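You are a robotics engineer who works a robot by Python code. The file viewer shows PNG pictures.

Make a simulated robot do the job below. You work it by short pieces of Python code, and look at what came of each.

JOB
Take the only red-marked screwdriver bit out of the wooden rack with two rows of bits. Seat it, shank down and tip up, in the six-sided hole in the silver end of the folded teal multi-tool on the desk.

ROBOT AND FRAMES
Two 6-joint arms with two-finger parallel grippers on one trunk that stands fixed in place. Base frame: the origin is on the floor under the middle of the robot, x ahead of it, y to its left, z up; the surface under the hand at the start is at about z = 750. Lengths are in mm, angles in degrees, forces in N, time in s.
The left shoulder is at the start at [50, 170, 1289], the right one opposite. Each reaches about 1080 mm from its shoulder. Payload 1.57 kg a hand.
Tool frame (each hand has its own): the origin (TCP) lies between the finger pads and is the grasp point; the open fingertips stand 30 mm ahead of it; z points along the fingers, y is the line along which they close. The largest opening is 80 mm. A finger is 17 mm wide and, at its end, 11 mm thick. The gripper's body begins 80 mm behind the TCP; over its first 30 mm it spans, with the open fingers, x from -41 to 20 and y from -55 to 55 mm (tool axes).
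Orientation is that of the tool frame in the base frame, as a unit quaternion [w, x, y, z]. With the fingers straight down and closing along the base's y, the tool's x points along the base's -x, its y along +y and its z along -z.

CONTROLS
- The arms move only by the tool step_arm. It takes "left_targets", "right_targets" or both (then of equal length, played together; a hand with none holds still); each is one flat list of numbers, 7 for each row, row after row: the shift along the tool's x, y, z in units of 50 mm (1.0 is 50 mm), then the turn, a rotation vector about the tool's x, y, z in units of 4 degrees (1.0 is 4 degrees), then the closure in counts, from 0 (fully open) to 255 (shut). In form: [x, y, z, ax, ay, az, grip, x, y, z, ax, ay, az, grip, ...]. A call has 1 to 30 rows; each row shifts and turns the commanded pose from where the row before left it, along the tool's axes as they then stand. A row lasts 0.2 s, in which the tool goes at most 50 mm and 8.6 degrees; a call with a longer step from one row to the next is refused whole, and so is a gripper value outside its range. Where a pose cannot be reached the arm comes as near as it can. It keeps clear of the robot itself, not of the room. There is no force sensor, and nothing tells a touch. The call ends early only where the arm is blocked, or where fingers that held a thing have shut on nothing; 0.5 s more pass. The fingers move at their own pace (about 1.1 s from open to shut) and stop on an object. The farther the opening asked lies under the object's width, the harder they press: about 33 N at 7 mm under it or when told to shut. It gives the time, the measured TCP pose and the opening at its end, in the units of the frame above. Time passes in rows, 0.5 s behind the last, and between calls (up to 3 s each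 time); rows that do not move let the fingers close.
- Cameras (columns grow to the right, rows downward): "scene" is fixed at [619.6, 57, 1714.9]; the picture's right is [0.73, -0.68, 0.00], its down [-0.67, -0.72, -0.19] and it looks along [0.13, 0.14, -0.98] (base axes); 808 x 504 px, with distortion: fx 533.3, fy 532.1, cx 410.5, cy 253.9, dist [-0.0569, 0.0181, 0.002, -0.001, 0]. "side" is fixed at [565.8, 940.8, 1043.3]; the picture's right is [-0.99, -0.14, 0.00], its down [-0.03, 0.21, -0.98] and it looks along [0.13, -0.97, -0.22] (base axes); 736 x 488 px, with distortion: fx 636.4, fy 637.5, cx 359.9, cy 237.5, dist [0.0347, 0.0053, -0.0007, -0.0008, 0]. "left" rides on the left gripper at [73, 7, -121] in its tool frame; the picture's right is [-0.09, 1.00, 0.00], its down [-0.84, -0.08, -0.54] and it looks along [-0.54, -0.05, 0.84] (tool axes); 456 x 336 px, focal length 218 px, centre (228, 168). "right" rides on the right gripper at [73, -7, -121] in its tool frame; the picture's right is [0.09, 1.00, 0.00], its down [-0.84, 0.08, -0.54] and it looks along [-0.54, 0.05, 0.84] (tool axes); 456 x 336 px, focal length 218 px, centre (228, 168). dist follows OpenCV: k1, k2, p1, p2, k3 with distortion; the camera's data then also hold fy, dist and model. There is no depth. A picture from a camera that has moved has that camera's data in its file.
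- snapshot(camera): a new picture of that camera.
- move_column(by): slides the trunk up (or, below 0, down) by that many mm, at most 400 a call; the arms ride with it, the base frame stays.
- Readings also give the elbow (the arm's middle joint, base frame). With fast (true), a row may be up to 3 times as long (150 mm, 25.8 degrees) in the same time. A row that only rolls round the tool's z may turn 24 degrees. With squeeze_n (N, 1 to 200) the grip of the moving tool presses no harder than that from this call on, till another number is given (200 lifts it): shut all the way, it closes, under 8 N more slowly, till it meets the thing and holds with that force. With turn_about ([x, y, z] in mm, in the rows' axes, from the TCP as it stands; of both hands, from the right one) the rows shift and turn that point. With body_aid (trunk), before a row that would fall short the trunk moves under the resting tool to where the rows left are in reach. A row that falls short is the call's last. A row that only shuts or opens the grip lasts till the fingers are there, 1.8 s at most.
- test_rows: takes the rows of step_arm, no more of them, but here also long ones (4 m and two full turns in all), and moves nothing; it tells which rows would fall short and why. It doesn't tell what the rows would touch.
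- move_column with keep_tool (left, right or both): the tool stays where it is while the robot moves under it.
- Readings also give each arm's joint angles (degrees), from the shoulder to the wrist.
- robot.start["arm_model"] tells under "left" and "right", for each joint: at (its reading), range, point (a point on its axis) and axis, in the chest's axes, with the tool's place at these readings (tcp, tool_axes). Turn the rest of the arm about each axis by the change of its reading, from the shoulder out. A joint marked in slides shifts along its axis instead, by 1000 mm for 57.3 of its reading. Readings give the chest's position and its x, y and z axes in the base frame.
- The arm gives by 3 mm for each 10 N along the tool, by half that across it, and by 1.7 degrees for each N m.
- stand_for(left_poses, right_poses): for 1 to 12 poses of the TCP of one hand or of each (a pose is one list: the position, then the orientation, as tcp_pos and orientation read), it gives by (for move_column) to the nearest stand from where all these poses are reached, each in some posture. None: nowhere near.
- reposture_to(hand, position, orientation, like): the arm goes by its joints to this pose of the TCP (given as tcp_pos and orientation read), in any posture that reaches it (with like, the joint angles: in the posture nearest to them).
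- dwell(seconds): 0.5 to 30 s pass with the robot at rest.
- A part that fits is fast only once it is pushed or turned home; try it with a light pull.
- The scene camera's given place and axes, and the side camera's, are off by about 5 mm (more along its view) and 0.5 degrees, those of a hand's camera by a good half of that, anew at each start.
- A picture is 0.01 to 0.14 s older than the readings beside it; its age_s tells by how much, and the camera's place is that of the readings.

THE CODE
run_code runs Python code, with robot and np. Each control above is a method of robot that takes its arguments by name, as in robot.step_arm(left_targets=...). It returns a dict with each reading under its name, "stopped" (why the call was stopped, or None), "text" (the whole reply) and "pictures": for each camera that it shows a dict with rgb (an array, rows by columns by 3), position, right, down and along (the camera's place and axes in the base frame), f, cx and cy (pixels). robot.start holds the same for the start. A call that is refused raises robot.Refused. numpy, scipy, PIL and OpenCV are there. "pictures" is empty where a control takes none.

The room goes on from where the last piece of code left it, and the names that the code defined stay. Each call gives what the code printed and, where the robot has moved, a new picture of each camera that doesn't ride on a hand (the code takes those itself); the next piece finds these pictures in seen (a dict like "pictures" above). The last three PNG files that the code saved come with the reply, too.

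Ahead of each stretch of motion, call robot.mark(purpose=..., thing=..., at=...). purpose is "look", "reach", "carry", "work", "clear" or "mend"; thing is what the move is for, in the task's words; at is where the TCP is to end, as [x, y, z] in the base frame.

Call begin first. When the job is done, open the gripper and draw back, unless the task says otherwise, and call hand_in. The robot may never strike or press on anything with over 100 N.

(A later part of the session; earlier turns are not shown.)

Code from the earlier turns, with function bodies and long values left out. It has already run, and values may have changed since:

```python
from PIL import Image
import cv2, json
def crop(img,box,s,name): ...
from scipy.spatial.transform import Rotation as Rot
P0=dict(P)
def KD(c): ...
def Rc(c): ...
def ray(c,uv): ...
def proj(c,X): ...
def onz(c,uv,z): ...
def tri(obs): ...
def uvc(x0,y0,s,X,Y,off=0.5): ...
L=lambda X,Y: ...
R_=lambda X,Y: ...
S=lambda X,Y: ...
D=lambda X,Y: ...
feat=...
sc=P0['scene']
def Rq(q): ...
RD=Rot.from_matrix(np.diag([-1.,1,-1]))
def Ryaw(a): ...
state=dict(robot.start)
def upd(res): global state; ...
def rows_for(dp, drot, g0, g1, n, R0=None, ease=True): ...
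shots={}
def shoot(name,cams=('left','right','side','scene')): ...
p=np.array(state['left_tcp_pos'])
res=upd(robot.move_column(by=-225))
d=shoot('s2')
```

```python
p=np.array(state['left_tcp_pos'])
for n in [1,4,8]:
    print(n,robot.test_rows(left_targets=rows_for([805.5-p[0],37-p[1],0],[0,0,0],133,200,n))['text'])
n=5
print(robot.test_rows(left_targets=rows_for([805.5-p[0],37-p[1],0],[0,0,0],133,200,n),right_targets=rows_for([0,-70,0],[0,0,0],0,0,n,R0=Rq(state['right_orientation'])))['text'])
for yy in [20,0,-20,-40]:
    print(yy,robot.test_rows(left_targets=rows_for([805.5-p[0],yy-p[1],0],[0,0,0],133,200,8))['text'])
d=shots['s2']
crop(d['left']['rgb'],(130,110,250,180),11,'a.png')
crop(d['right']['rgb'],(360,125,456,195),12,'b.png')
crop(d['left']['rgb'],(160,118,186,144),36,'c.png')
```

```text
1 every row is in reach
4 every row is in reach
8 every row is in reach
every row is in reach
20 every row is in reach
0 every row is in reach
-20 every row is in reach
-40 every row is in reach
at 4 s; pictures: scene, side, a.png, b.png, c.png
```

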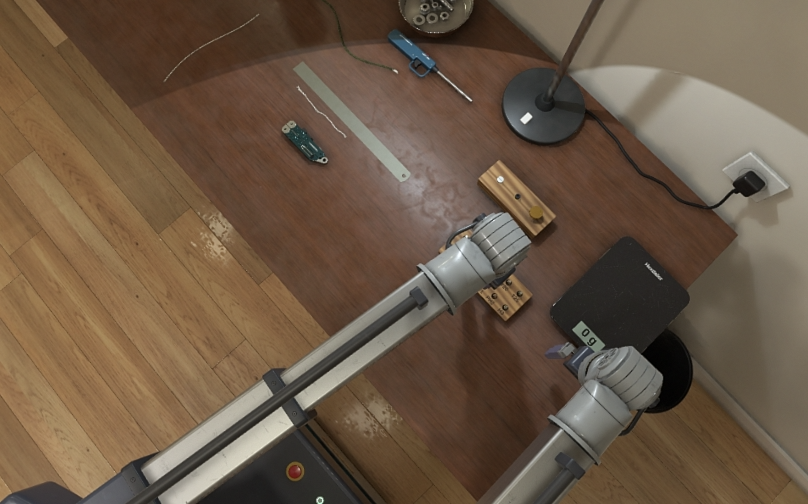

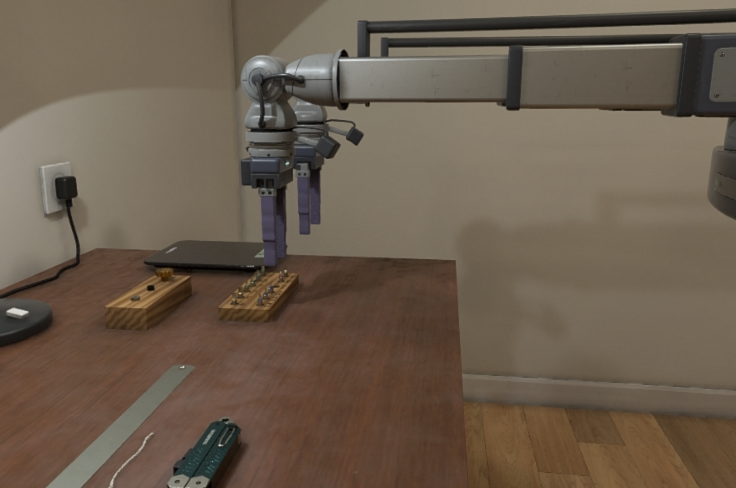

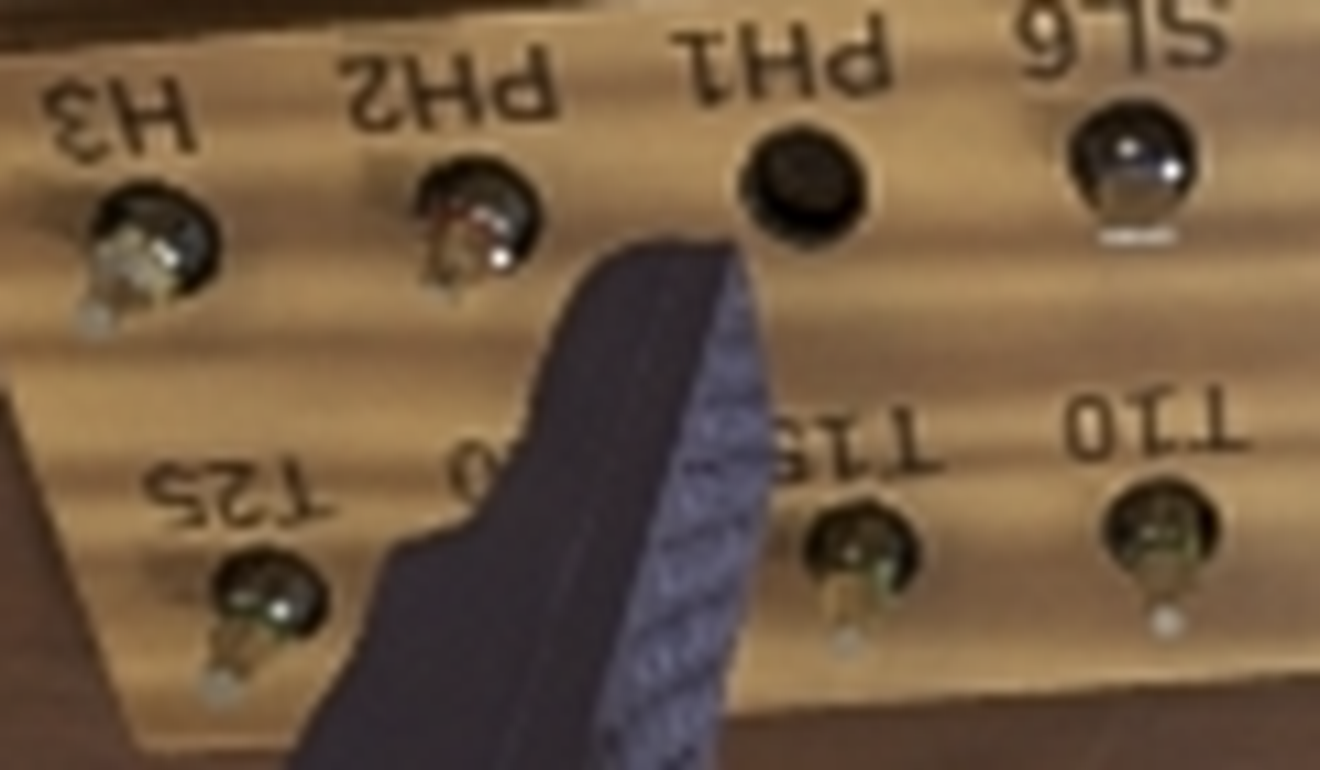

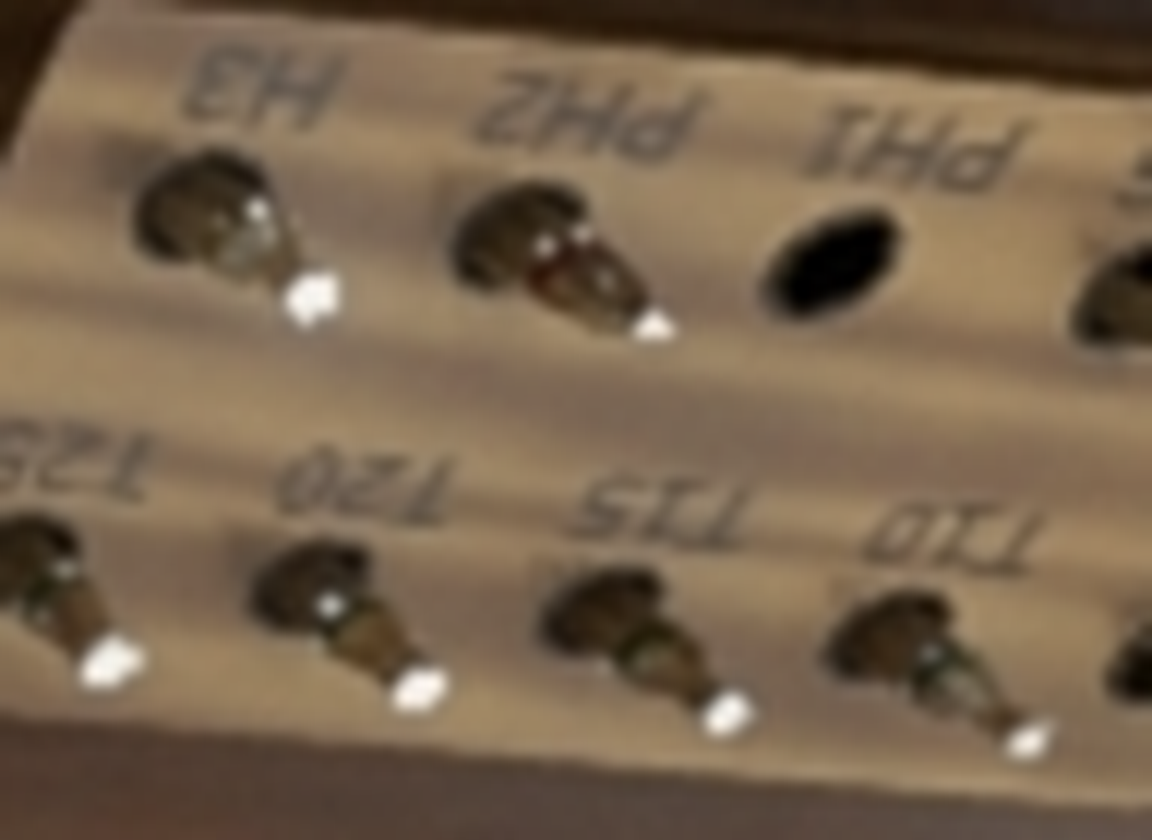

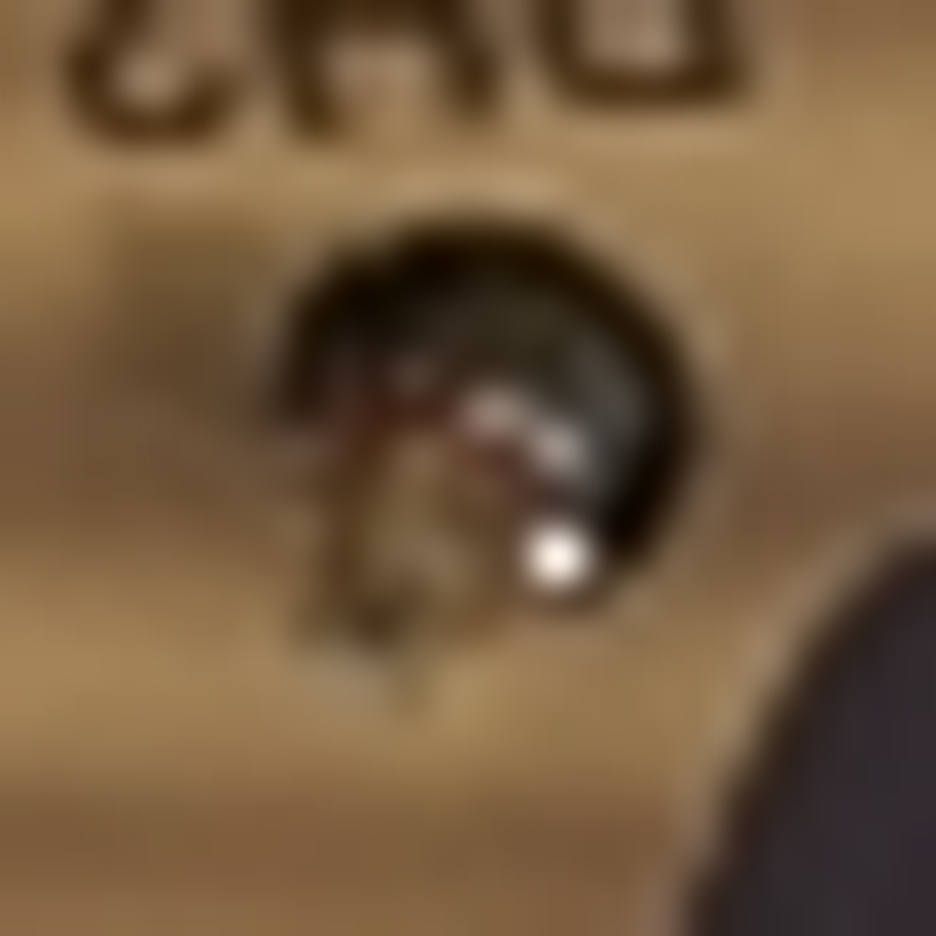

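```python
def avg(cam,n=8):
    ims=[robot.snapshot(camera=cam)['pictures'][cam] for i in range(n)]
    A=np.array([i['rgb'] for i in ims],float)
    c=dict(ims[-1]); c['avg']=A.mean(0); c['rgb']=np.clip(A.mean(0)+.5,0,255).astype(np.uint8)
    print(cam,'noise',A.std(0).mean(),c['position'])
    return c
for c in ['left','right','side']: shots['s2'][c]=avg(c)
def gam(img,g=0.6): return (255*(np.clip(img,0,255)/255.)**g).astype(np.uint8)
def tiles(img,cs,h,s,name,g=0.6,cols=4,mode=Image.BICUBIC):
    T=[np.array(Image.fromarray(gam(img,g)).crop((int(u)-h,int(v)-h,int(u)+h,int(v)+h)).resize((2*h*s,2*h*s),mode)) for u,v in cs]
    while len(T)%cols: T.append(np.zeros_like(T[0]))
    Image.fromarray(np.vstack([np.hstack(T[i:i+cols]) for i in range(0,len(T),cols)])).save(name)
d=shots['s2']
cs=np.array([(430,398),(519,390),(609,381),(699,374),(790,367),(884,361),(462,497),(625,484),(707,477),(877,468)])/3
tiles(d['left']['avg'],cs,10,18,'a.png')
crop(gam(d['side']['avg']),(225,260,295,310),18,'b.png')
crop(gam(d['right']['avg']),(365,132,440,160),18,'c.png')
```

```text
left noise 2.492146679097453 [727.8  93.3 964.7]
right noise 3.0205769191063196 [ 724.6 -147.   964.1]
side noise 0.690954244878972 [ 565.8  940.8 1043.3]
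at 4 s; pictures: a.png, b.png, c.png
```

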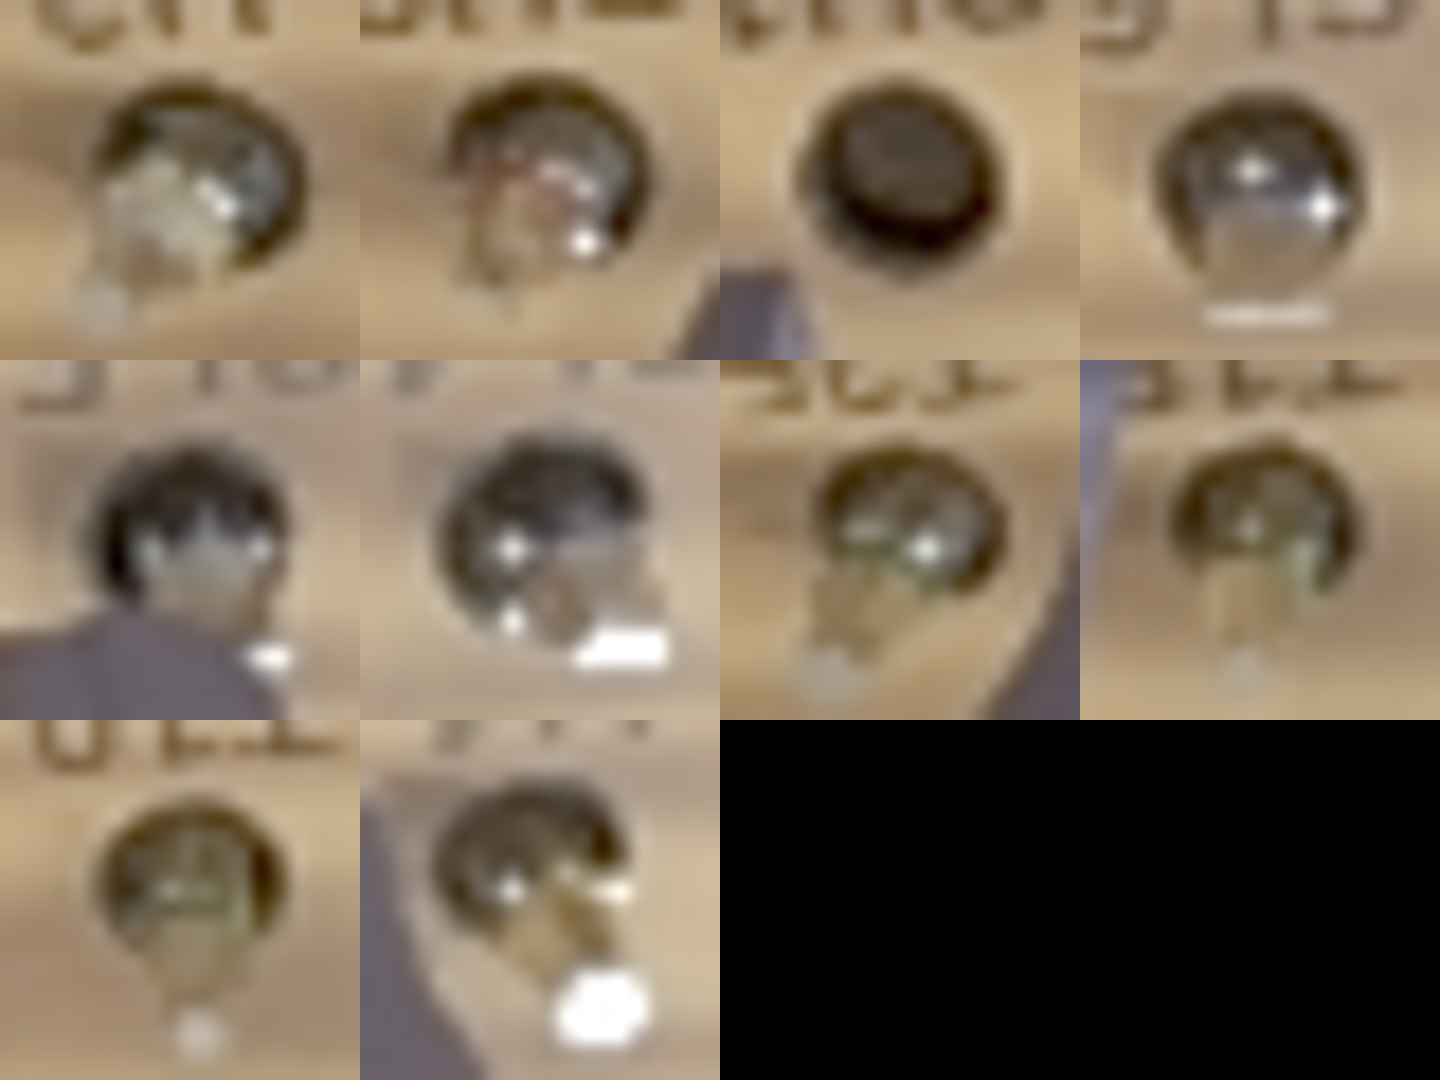

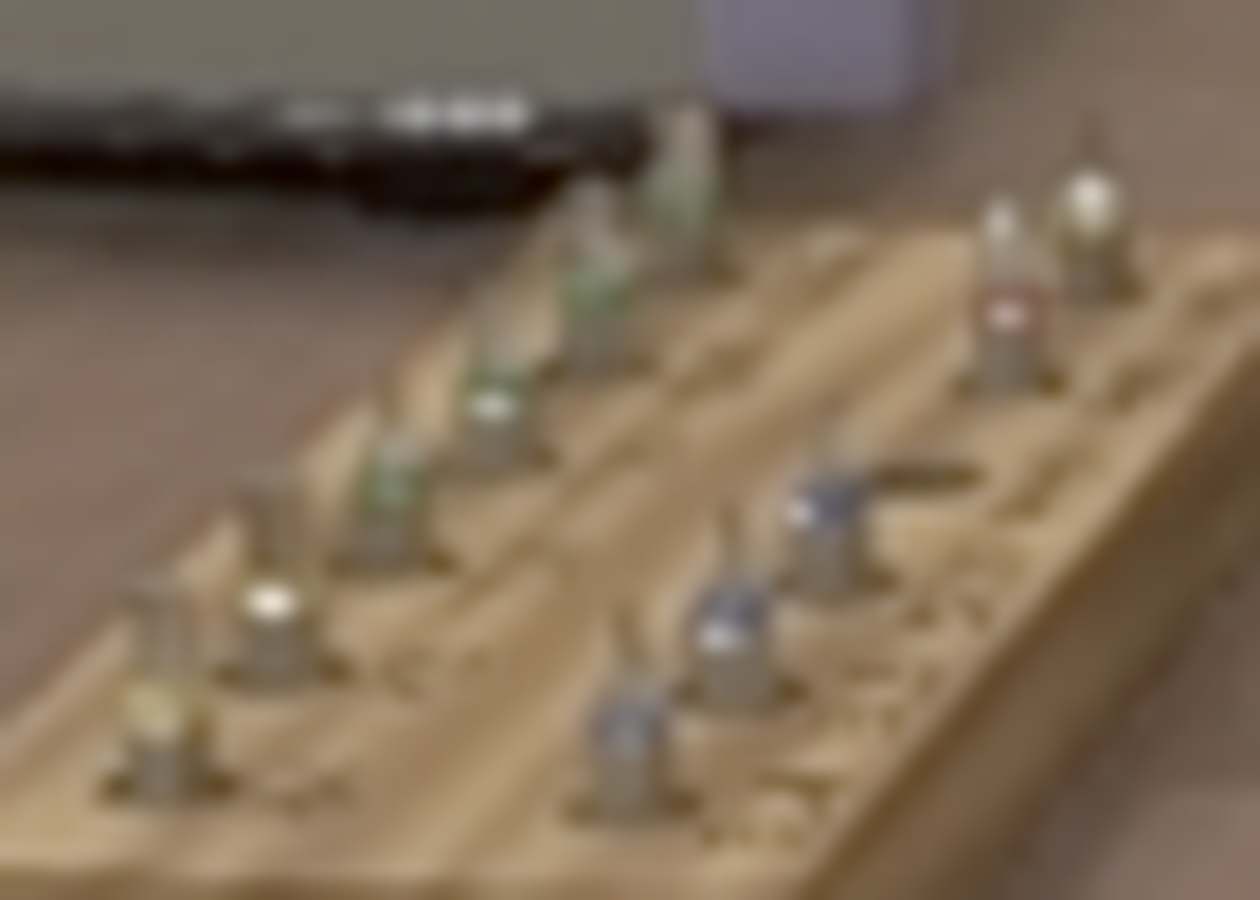

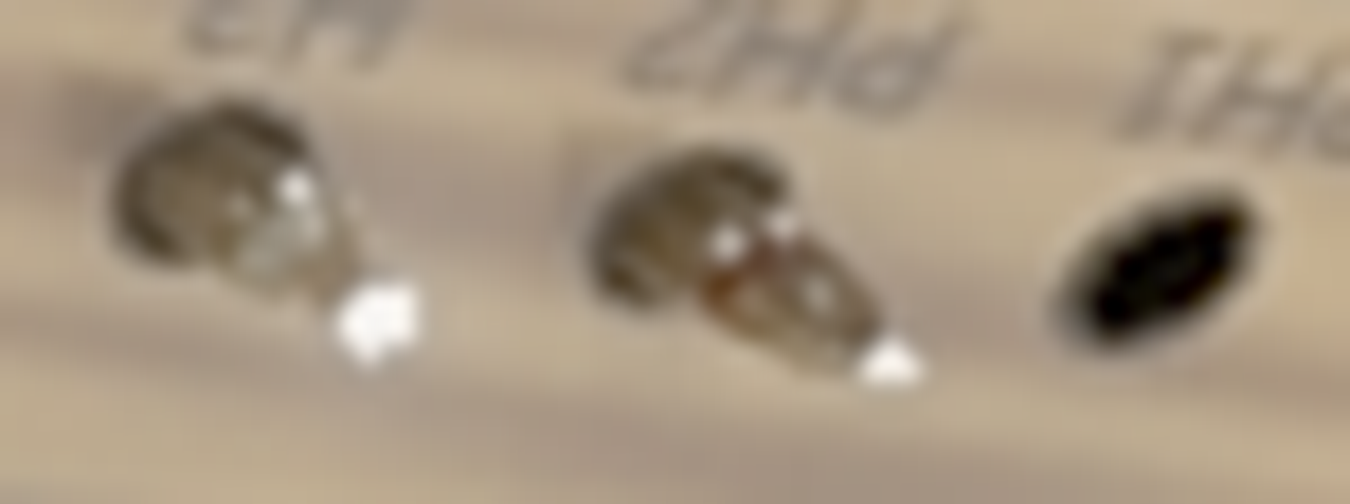

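```python
d=shots['s2']
L2=lambda X,Y:(d['left'],uvc(130,110,11,X,Y))
R2=lambda X,Y:(d['right'],uvc(360,125,12,X,Y))
print(tri([L2(804,186),R2(832,264)]))
print(tri([L2(804,186),R2(832,264)]+feat['ph1']))
for z in [768,770,772,774]:
    print(z,[onz(*L2(*uv),z) for uv in [(156,240),(479,215),(804,186),(1133,160),(1161,530)]], onz(*R2(832,264),z))
print('tip',tri([L2(442,290),R2(654,327),D(787,165)]))
def tool2base(st,X,h='left'): return np.array(st[h+'_tcp_pos'])+Rq(st[h+'_orientation']).apply(X)
def overlay(c,box,s,name,lines=[],pts=[],g=0.7,mode=Image.BICUBIC):
    im=np.array(Image.fromarray(gam(c.get('avg',c['rgb']),g)).crop(box).resize(((box[2]-box[0])*s,(box[3]-box[1])*s),mode))
    f=lambda uv:((np.array(uv)+0.5-np.array(box[:2]))*s-0.5)
    for Ln,col in lines:
        Ln=np.array(Ln,float); q=f(proj(c,Ln) if Ln.shape[1]==3 else Ln)
        cv2.polylines(im,[np.round(q*16).astype(np.int32)],False,col,1,cv2.LINE_AA,4)
    for X,col in pts:
        q=f(proj(c,X)[0] if len(X)==3 else X); cv2.drawMarker(im,tuple(int(round(a)) for a in q),col,cv2.MARKER_CROSS,14,1)
    Image.fromarray(im).save(name); return im
st=d['state']; w=st['left_width']/2
print(Rq(st['left_orientation']).inv().apply(d['left']['position']-np.array(st['left_tcp_pos'])))
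print((Rc(d['left'])@Rq(st['left_orientation']).as_matrix()).round(4).tolist())
fl=[(tool2base(st,[[8.5,s*w,-60],[8.5,s*w,30],[-8.5,s*w,30],[-8.5,s*w,-60]]),(0,255,0)) for s in (1,-1)]
overlay(d['left'],(140,110,320,265),7,'a.png',fl)
fl2=[(tool2base(st,[[8.5,s*w,-60],[8.5,s*w,30],[-8.5,s*w,30],[-8.5,s*w,-60]]),(0,255,0)) for s in (1,-1)]
overlay(d['side'],(235,170,315,290),9,'b.png',fl2)
```

```text
(array([804.16,  62.14, 768.78]), [array([0.1, 1.2]), array([ 0.3, -1.1])])
(array([805.71,  63.98, 769.44]), [array([2.2, 2.8]), array([1.7, 0.7]), array([0.7, 1.8]), array([-1. , -1.4]), array([ 0.9, -0.9]), array([4.3, 0.7])])
768 [array([803.01,   4.67, 768.  ]), array([803.32,  33.44, 768.  ]), array([803.27,  62.11, 768.  ]), array([803.53,  90.71, 768.  ]), array([840.34,  90.38, 768.  ])] [805.67  63.38 768.  ]
770 [array([802.25,   5.57, 770.  ]), array([802.55,  34.05, 770.  ]), array([802.51,  62.42, 770.  ]), array([802.76,  90.73, 770.  ]), array([839.2 ,  90.41, 770.  ])] [804.85  61.24 770.  ]
772 [array([801.48,   6.47, 772.  ]), array([801.78,  34.66, 772.  ]), array([801.74,  62.74, 772.  ]), array([801.99,  90.76, 772.  ]), array([838.05,  90.44, 772.  ])] [804.02  59.09 772.  ]
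774 [array([800.72,   7.37, 774.  ]), array([801.02,  35.27, 774.  ]), array([800.97,  63.06, 774.  ]), array([801.22,  90.79, 774.  ]), array([836.91,  90.47, 774.  ])] [803.19  56.95 774.  ]
tip (array([807.19,  35.18, 783.97]), [array([2.5, 3.8]), array([-1.4,  1.5]), array([3.5, 0.6])])
[  73.7     5.65 -121.61]
[[-0.0896, 0.996, -0.0008], [-0.8384, -0.0759, -0.5398], [-0.5377, -0.0477, 0.8418]]
at 4 s; pictures: a.png, b.png
```

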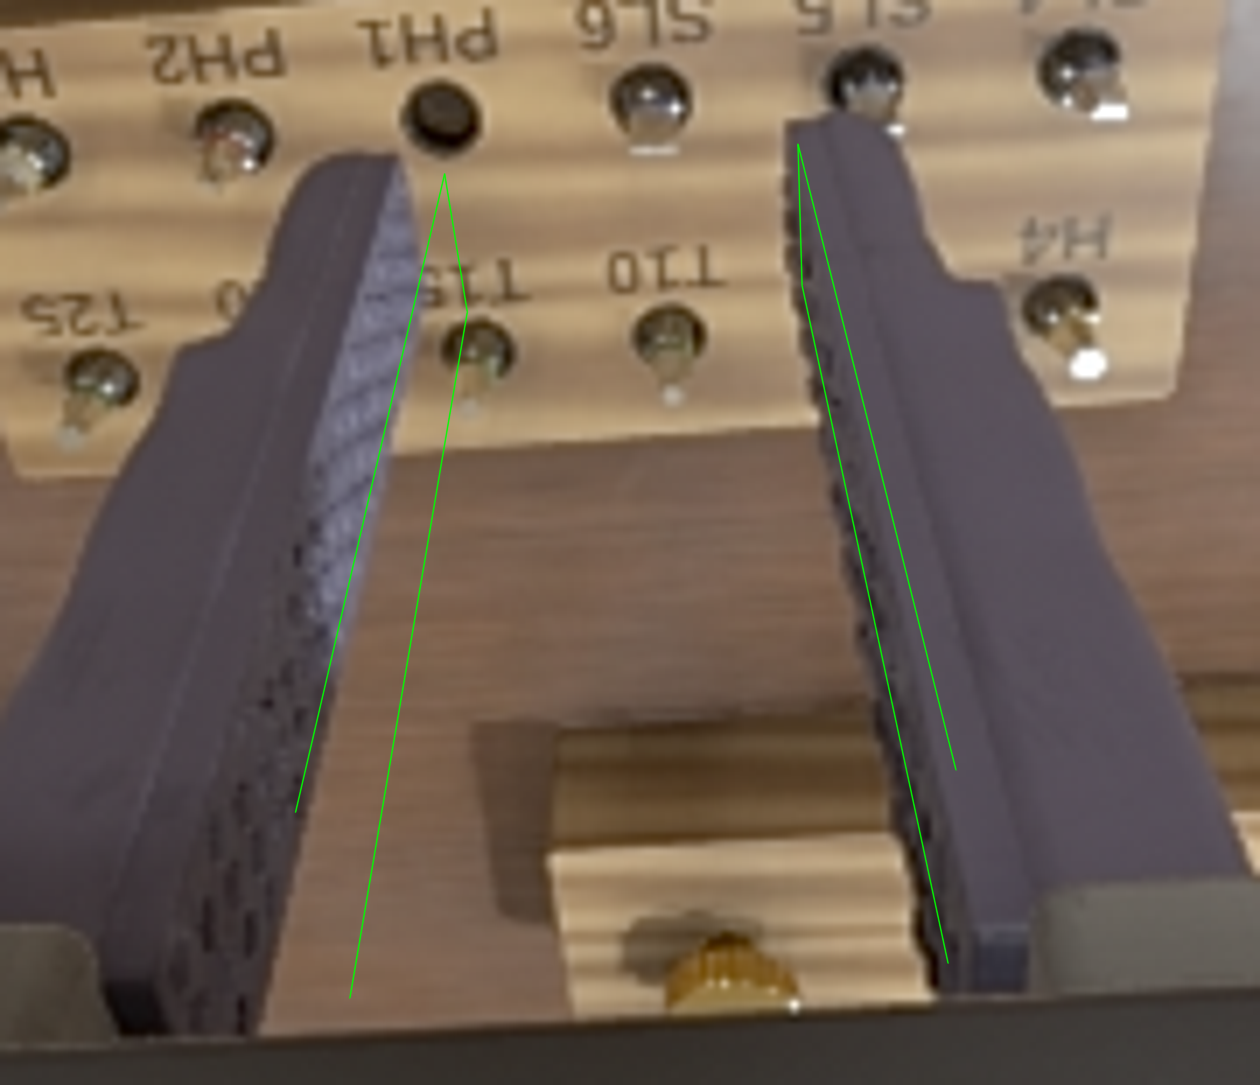

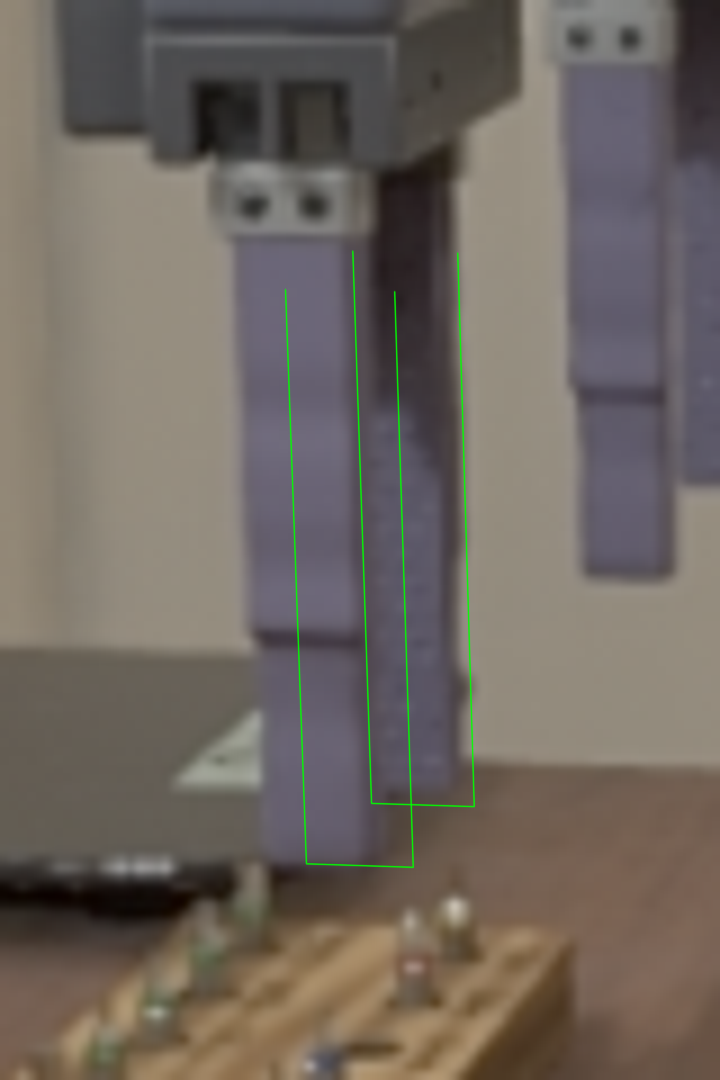

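```python
robot.mark(purpose='reach',thing='red-marked screwdriver bit',at=[805,37,802])
p=np.array(state['left_tcp_pos'])
res=upd(robot.step_arm(left_targets=rows_for([805-p[0],37.3-p[1],0],[0,-0.15,0],133,207,5)))
print(res['text'])
d={c:avg(c,5) for c in ['left','right','side']}; d['scene']=robot.snapshot(camera='scene')['pictures']['scene']; d['state']=dict(state); shots['s3']=d
st=d['state']; w=st['left_width']/2
fl=[(tool2base(st,[[8.5,s*w,-60],[8.5,s*w,30],[-8.5,s*w,30],[-8.5,s*w,-60]]),(0,255,0)) for s in (1,-1)]
overlay(d['left'],(140,100,320,265),6,'a.png',fl)
overlay(d['right'],(300,60,456,260),5,'b.png',fl)
```

```text
t 5.7 pos [804.8, 36.4, 842.5] rot [-0.11  0.11 -0.11] w 14.9 stopped None J [-10.0, 0.0, 9.7, 11.3, 0.1, -90.1, 10.0]
t: 5.7
left_tcp_pos: [804.8, 36.4, 842.5]
left_orientation: [-0.001, 0.001, 1.0, -0.001]
left_width: 14.9
left_joint angles: [-10.0, 0.0, 9.7, 11.3, 0.1, -90.1, 10.0]
left_elbow: [705.3, 55.6, 1066.3]
right_tcp_pos: [799.3, -141.6, 842.9]
right_orientation: [-0.001, 0.0, 1.0, 0.001]
right_width: 79.8
right_joint angles: [-2.2, 0.0, 8.5, 11.4, 0.0, -90.0, 2.3]
right_elbow: [697.0, -146.8, 1064.7]
left joints allow a turn about the tool's z of: [180.0, -160.0]
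trunk travel left (down, up): [-569.0, 401.0]
chest position: [1.8, -0.5, 1063.5]
chest axes: [[1.0, 0.0, -0.001], [0.0, 1.0, 0.0001], [0.001, -0.0001, 1.0]]
left noise 1.1600983690850664 [731.3  43.3 964.3]
right noise 2.6112733480675354 [ 724.6 -147.   964. ]
side noise 0.6403384151933919 [ 565.8  940.8 1043.3]
at 6 s; pictures: scene, side, a.png, b.png
```

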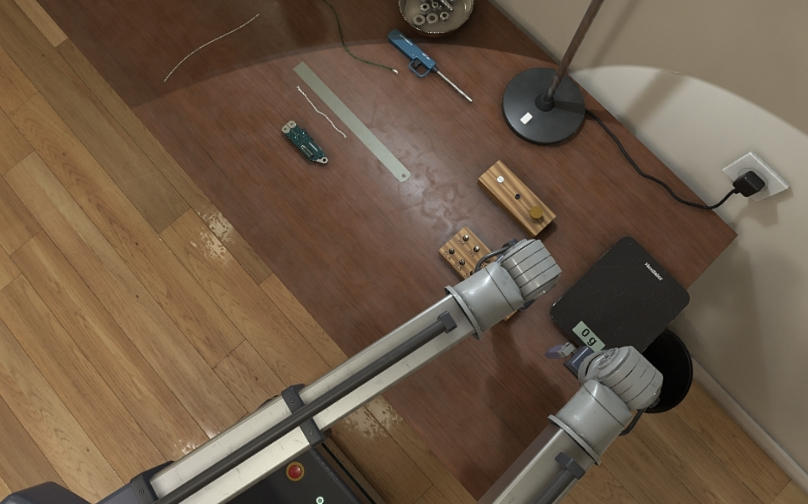

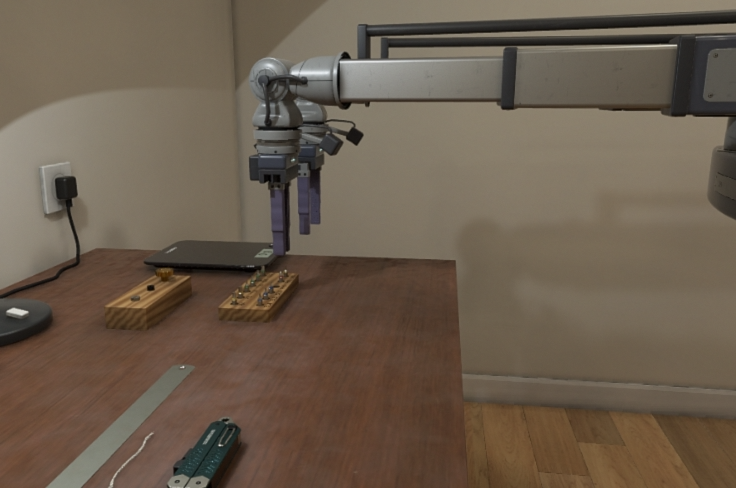

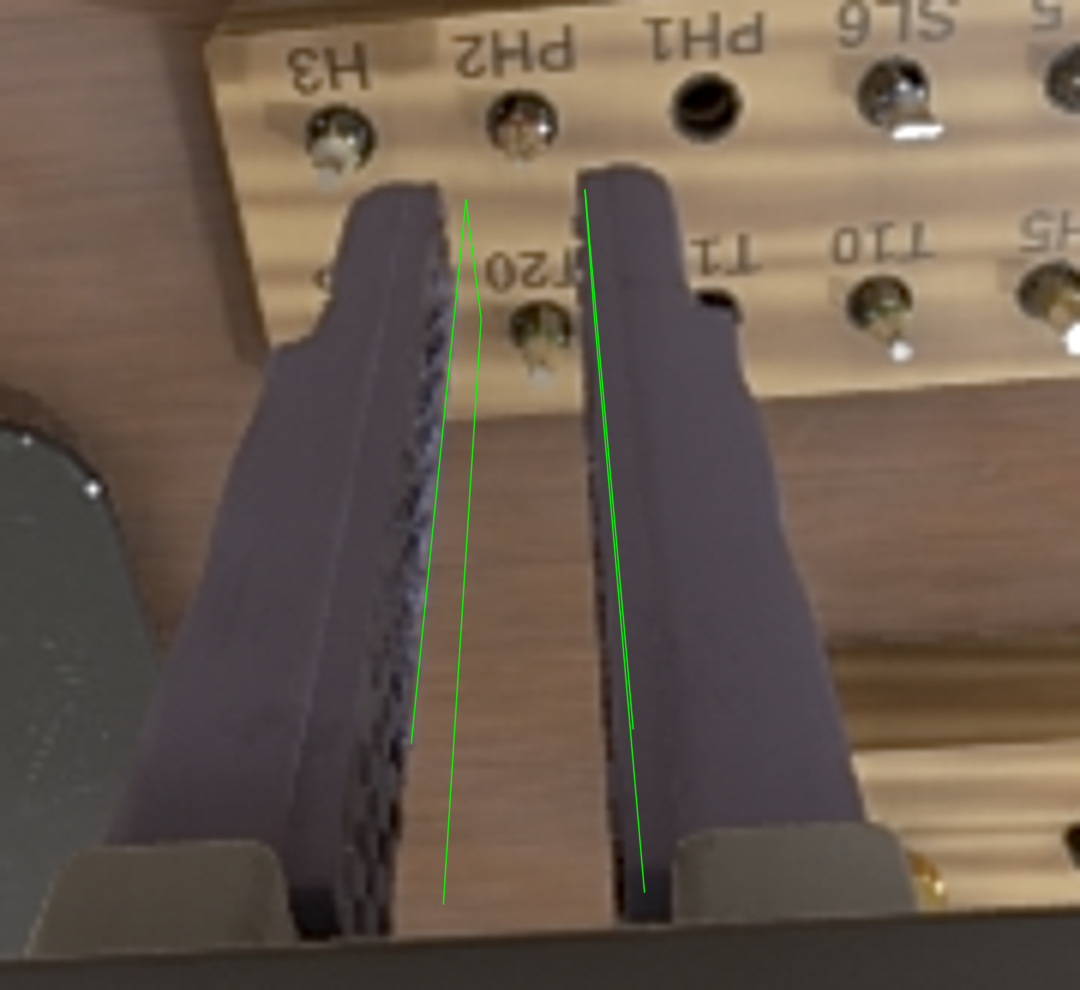

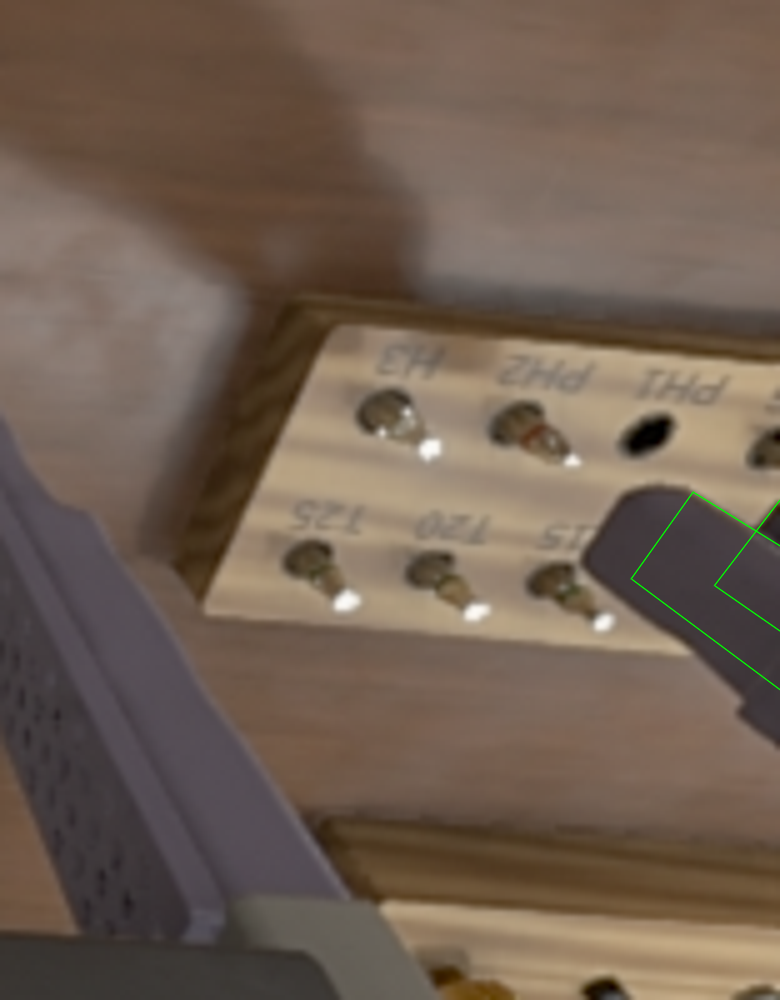

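```python
def grid(img,box,s,g=0.7,step=5):
    im=np.array(Image.fromarray(gam(img,g)).crop(box).resize(((box[2]-box[0])*s,(box[3]-box[1])*s),Image.BICUBIC))
    for u in range(box[0],box[2]):
        if u%step==0:
            x=int((u-box[0]+.5)*s); cv2.putText(im,str(u),(x-14,12),0,0.4,(255,255,0),1)
            for v in range(box[1],box[3]):
                if v%step==0: cv2.circle(im,(x,int((v-box[1]+.5)*s)),1,(0,255,255),-1)
    for v in range(box[1],box[3]):
        if v%step==0: cv2.putText(im,str(v),(0,int((v-box[1]+.5)*s)+4),0,0.4,(255,255,0),1)
    return im
def gtiles(items,h,s,name,cols=4,g=0.7):
    T=[grid(c.get('avg',c['rgb']),(int(u)-h,int(v)-h,int(u)+h,int(v)+h),s,g) for c,(u,v) in items]
    while len(T)%cols: T.append(np.zeros_like(T[0]))
    Image.fromarray(np.vstack([np.hstack(T[i:i+cols]) for i in range(0,len(T),cols)])).save(name)
sh=shots
gtiles([(sh['s0']['left'],(168,139)),(sh['s0']['left'],(283,130)),(sh['s2']['left'],(196,138)),(sh['s2']['left'],(252,133)),(sh['s3']['left'],(213,136)),(sh['s3']['left'],(236,134)),(sh['s3']['right'],(177,132)),(sh['s3']['right'],(284,142))],15,12,'a.png')
gtiles([(sh['s0']['side'],(246,95)),(sh['s0']['side'],(268,95)),(sh['s0']['side'],(307,95)),(sh['s2']['side'],(275,258)),(sh['s3']['side'],(281,250)),(sh['s3']['side'],(309,227))],15,14,'b.png',cols=3)
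crop(gam(sh['s1']['left']['rgb'],0.8),(0,0,456,336),3,'c.png')
```

```text
at 6 s; pictures: a.png, b.png, c.png
```

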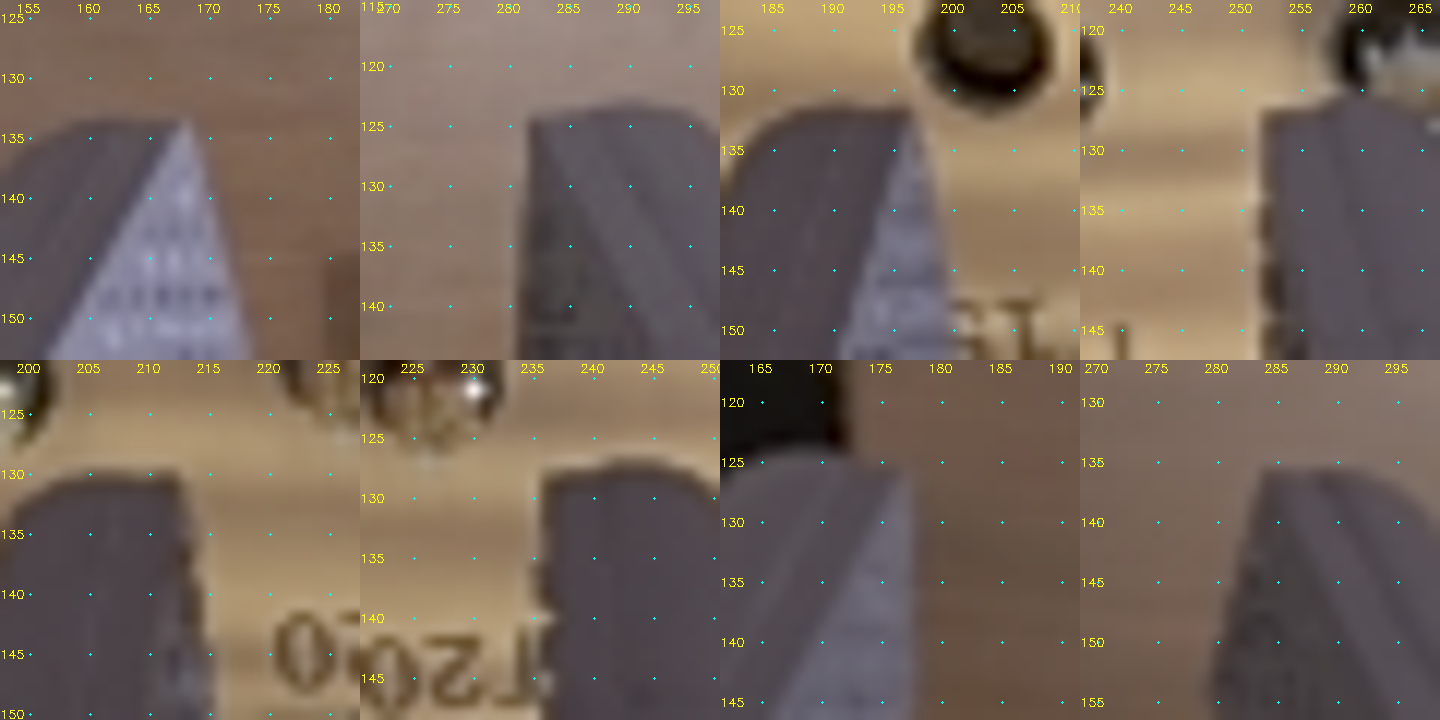

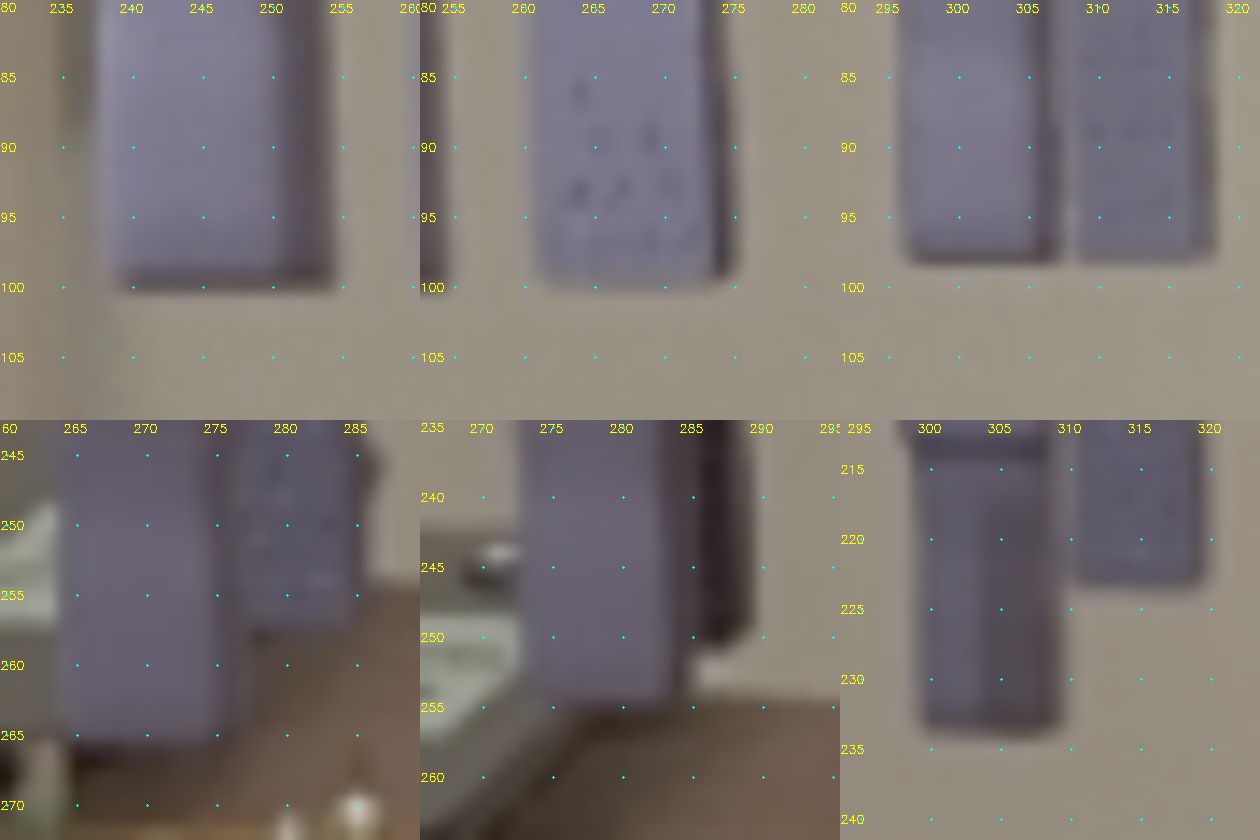

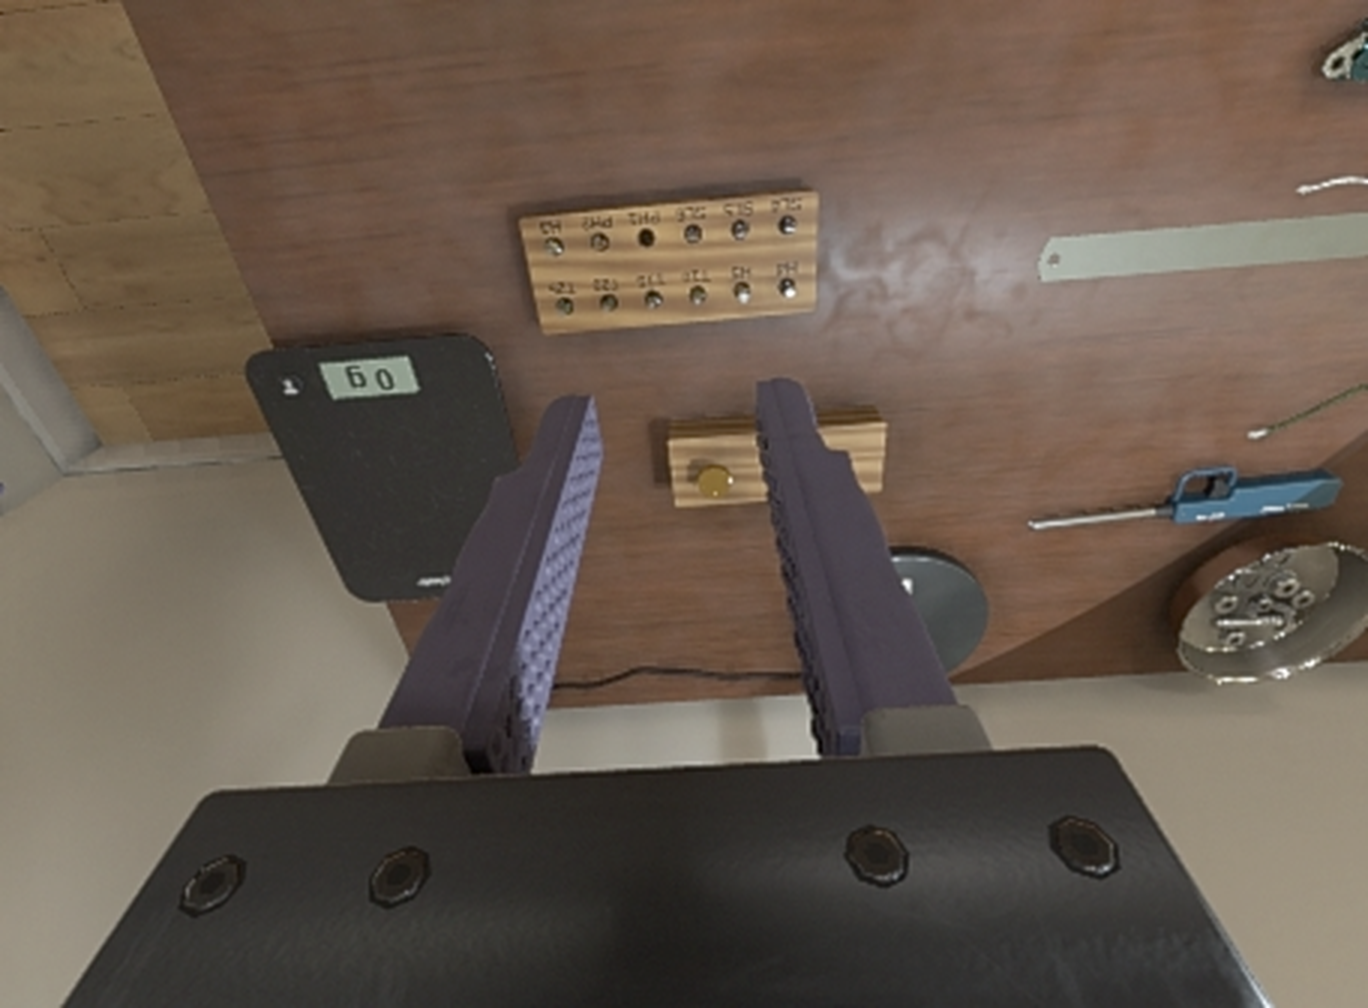

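```python
from scipy.ndimage import map_coordinates, gaussian_filter
def gray(c): 
    if 'g' not in c: c['g']=np.asarray(c.get('avg',c['rgb']),float)@np.array([.3,.55,.15])
    return c['g']
def rect(c,ctr,hx,hy,res=0.4,img=None,order=3):
    xs=np.arange(-hx,hx+1e-6,res); ys=np.arange(-hy,hy+1e-6,res)
    X,Y=np.meshgrid(xs,ys,indexing='ij')
    uv=proj(c,np.stack([X.ravel()+ctr[0],Y.ravel()+ctr[1],np.full(X.size,ctr[2])],1))
    g=gray(c) if img is None else img
    return map_coordinates(g,[uv[:,1],uv[:,0]],order=order,cval=0).reshape(X.shape)
def match(cref,c,ctr,hx,hy,sr=9,res=0.4):
    pxs=lambda cc:np.linalg.norm(np.array(cc['position'])-ctr)/cc['f']
    T=rect(cref,ctr,hx+4,hy+4,res); sg=0.55*np.sqrt(max(pxs(c)**2-pxs(cref)**2,0.01))/res
    T=gaussian_filter(T,sg)[10:-10,10:-10]
    I=rect(c,ctr,hx+8,hy+8,res)
    M=cv2.matchTemplate(I.astype(np.float32),T.astype(np.float32),cv2.TM_CCOEFF_NORMED)
    i,j=np.unravel_index(M.argmax(),M.shape)
    if i in(0,M.shape[0]-1) or j in (0,M.shape[1]-1): return None,0
    di=0.5*(M[i-1,j]-M[i+1,j])/(M[i-1,j]-2*M[i,j]+M[i+1,j]); dj=0.5*(M[i,j-1]-M[i,j+1])/(M[i,j-1]-2*M[i,j]+M[i,j+1])
    X=np.array(ctr,float)+[(i+di)*res-8,(j+dj)*res-8,0]
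    return proj(c,X)[0],M.max()
obs=[]  # (shot,cam,point,uv,sigma)
views=[('s0','left'),('s0','right'),('s0','scene'),('s1','left'),('s2','left'),('s3','left'),('s2','right')]
ref=sh['s2']['left']; pts0={}
cands={f'n{i}':([790.5,5.6+28.4*i,770],4,10) for i in range(6)}
cands.update({f'f{i}':([827,5.6+28.4*i,770],4,10) for i in [0,3,5]})
cands['ph1']=([802.5,62.4,770],8,8)
cands['disp']=(list(onz(ref,(130/3,598/3),772)),16,30)
for k,(ctr,hx,hy) in cands.items():
    pts0[k]=np.array(ctr); out=[]
    for s,cn in views:
        uv,sc_=match(ref,sh[s][cn],np.array(ctr),hx,hy)
        out.append(round(float(sc_),2))
        if sc_>0.72: obs.append((s,cn,k,uv,0.25))
    print(k,out)
def centroid(c,uv,r,dark=True):
    g=gray(c); u0,v0=uv
    for it in range(5):
        U,V=np.meshgrid(np.arange(int(u0)-r-2,int(u0)+r+3),np.arange(int(v0)-r-2,int(v0)+r+3))
        m=np.hypot(U-u0,V-v0)<=r; G=g[V,U]; bg=np.median(G[(~m)]); W=np.clip((bg-G) if dark else (G-bg),0,None)*m; W=np.clip(W-0.25*W.max(),0,None)
        u0=(W*U).sum()/W.sum(); v0=(W*V).sum()/W.sum()
    return np.array([u0,v0])
sh['s3']['scene']=avg('scene',5)
gtiles([(sh['s3']['side'],(183,369)),(sh['s3']['scene'],(403,175)),(sh['s0']['left'],(307,93)),(sh['s1']['left'],(351,86)),
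(sh['s3']['side'],(226,422)),(sh['s3']['scene'],(322,159)),(sh['s0']['left'],(392,30)),(sh['s1']['left'],(441,20)),
(sh['s3']['side'],(222,311)),(sh['s3']['side'],(270,311)),(sh['s3']['side'],(290,280)),(sh['s3']['side'],(275,282))],15,12,'a.png')
gtiles([(sh['s2']['left'],(122,115)),(sh['s2']['left'],(313,99)),(sh['s2']['left'],(307,165)),(sh['s2']['left'],(143,176)),
(sh['s3']['left'],(176,105)),(sh['s3']['left'],(226,120)),(sh['s2']['right'],(365,125)),(sh['s2']['right'],(341,180))],15,12,'b.png')
```

```text
n0 [0.95, 0.92, 0.96, 0.9, 1.0, 0.85, 0.93]
n1 [0.86, 0.86, 0.92, 0.89, 1.0, 0.92, 0.93]
n2 [0.91, 0.93, 0.96, 0.92, 1.0, 0.94, 0.96]
n3 [0.67, 0.68, 0.8, 0.74, 1.0, 0.92, 0.0]
n4 [0.7, 0.9, 0.89, 0.78, 1.0, 0.94, 0.0]
n5 [0.82, 0.83, 0.87, 0.78, 1.0, 0.93, 0.0]
f0 [0.92, 0.91, 0.93, 0.85, 1.0, 0.32, 0.9]
f3 [0.86, 0.88, 0.91, 0.9, 1.0, 0.96, 0.95]
f5 [0.87, 0.93, 0.95, 0.92, 1.0, 0.97, 0.0]
ph1 [0.97, 0.96, 0.97, 0.97, 1.0, 0.96, 0.93]
disp [0.97, 0.97, 0.88, 0.98, 1.0, 0.99, 0.94]
scene noise 0.6400596654112094 [ 619.6   57.  1714.9]
at 6 s; pictures: a.png, b.png
```

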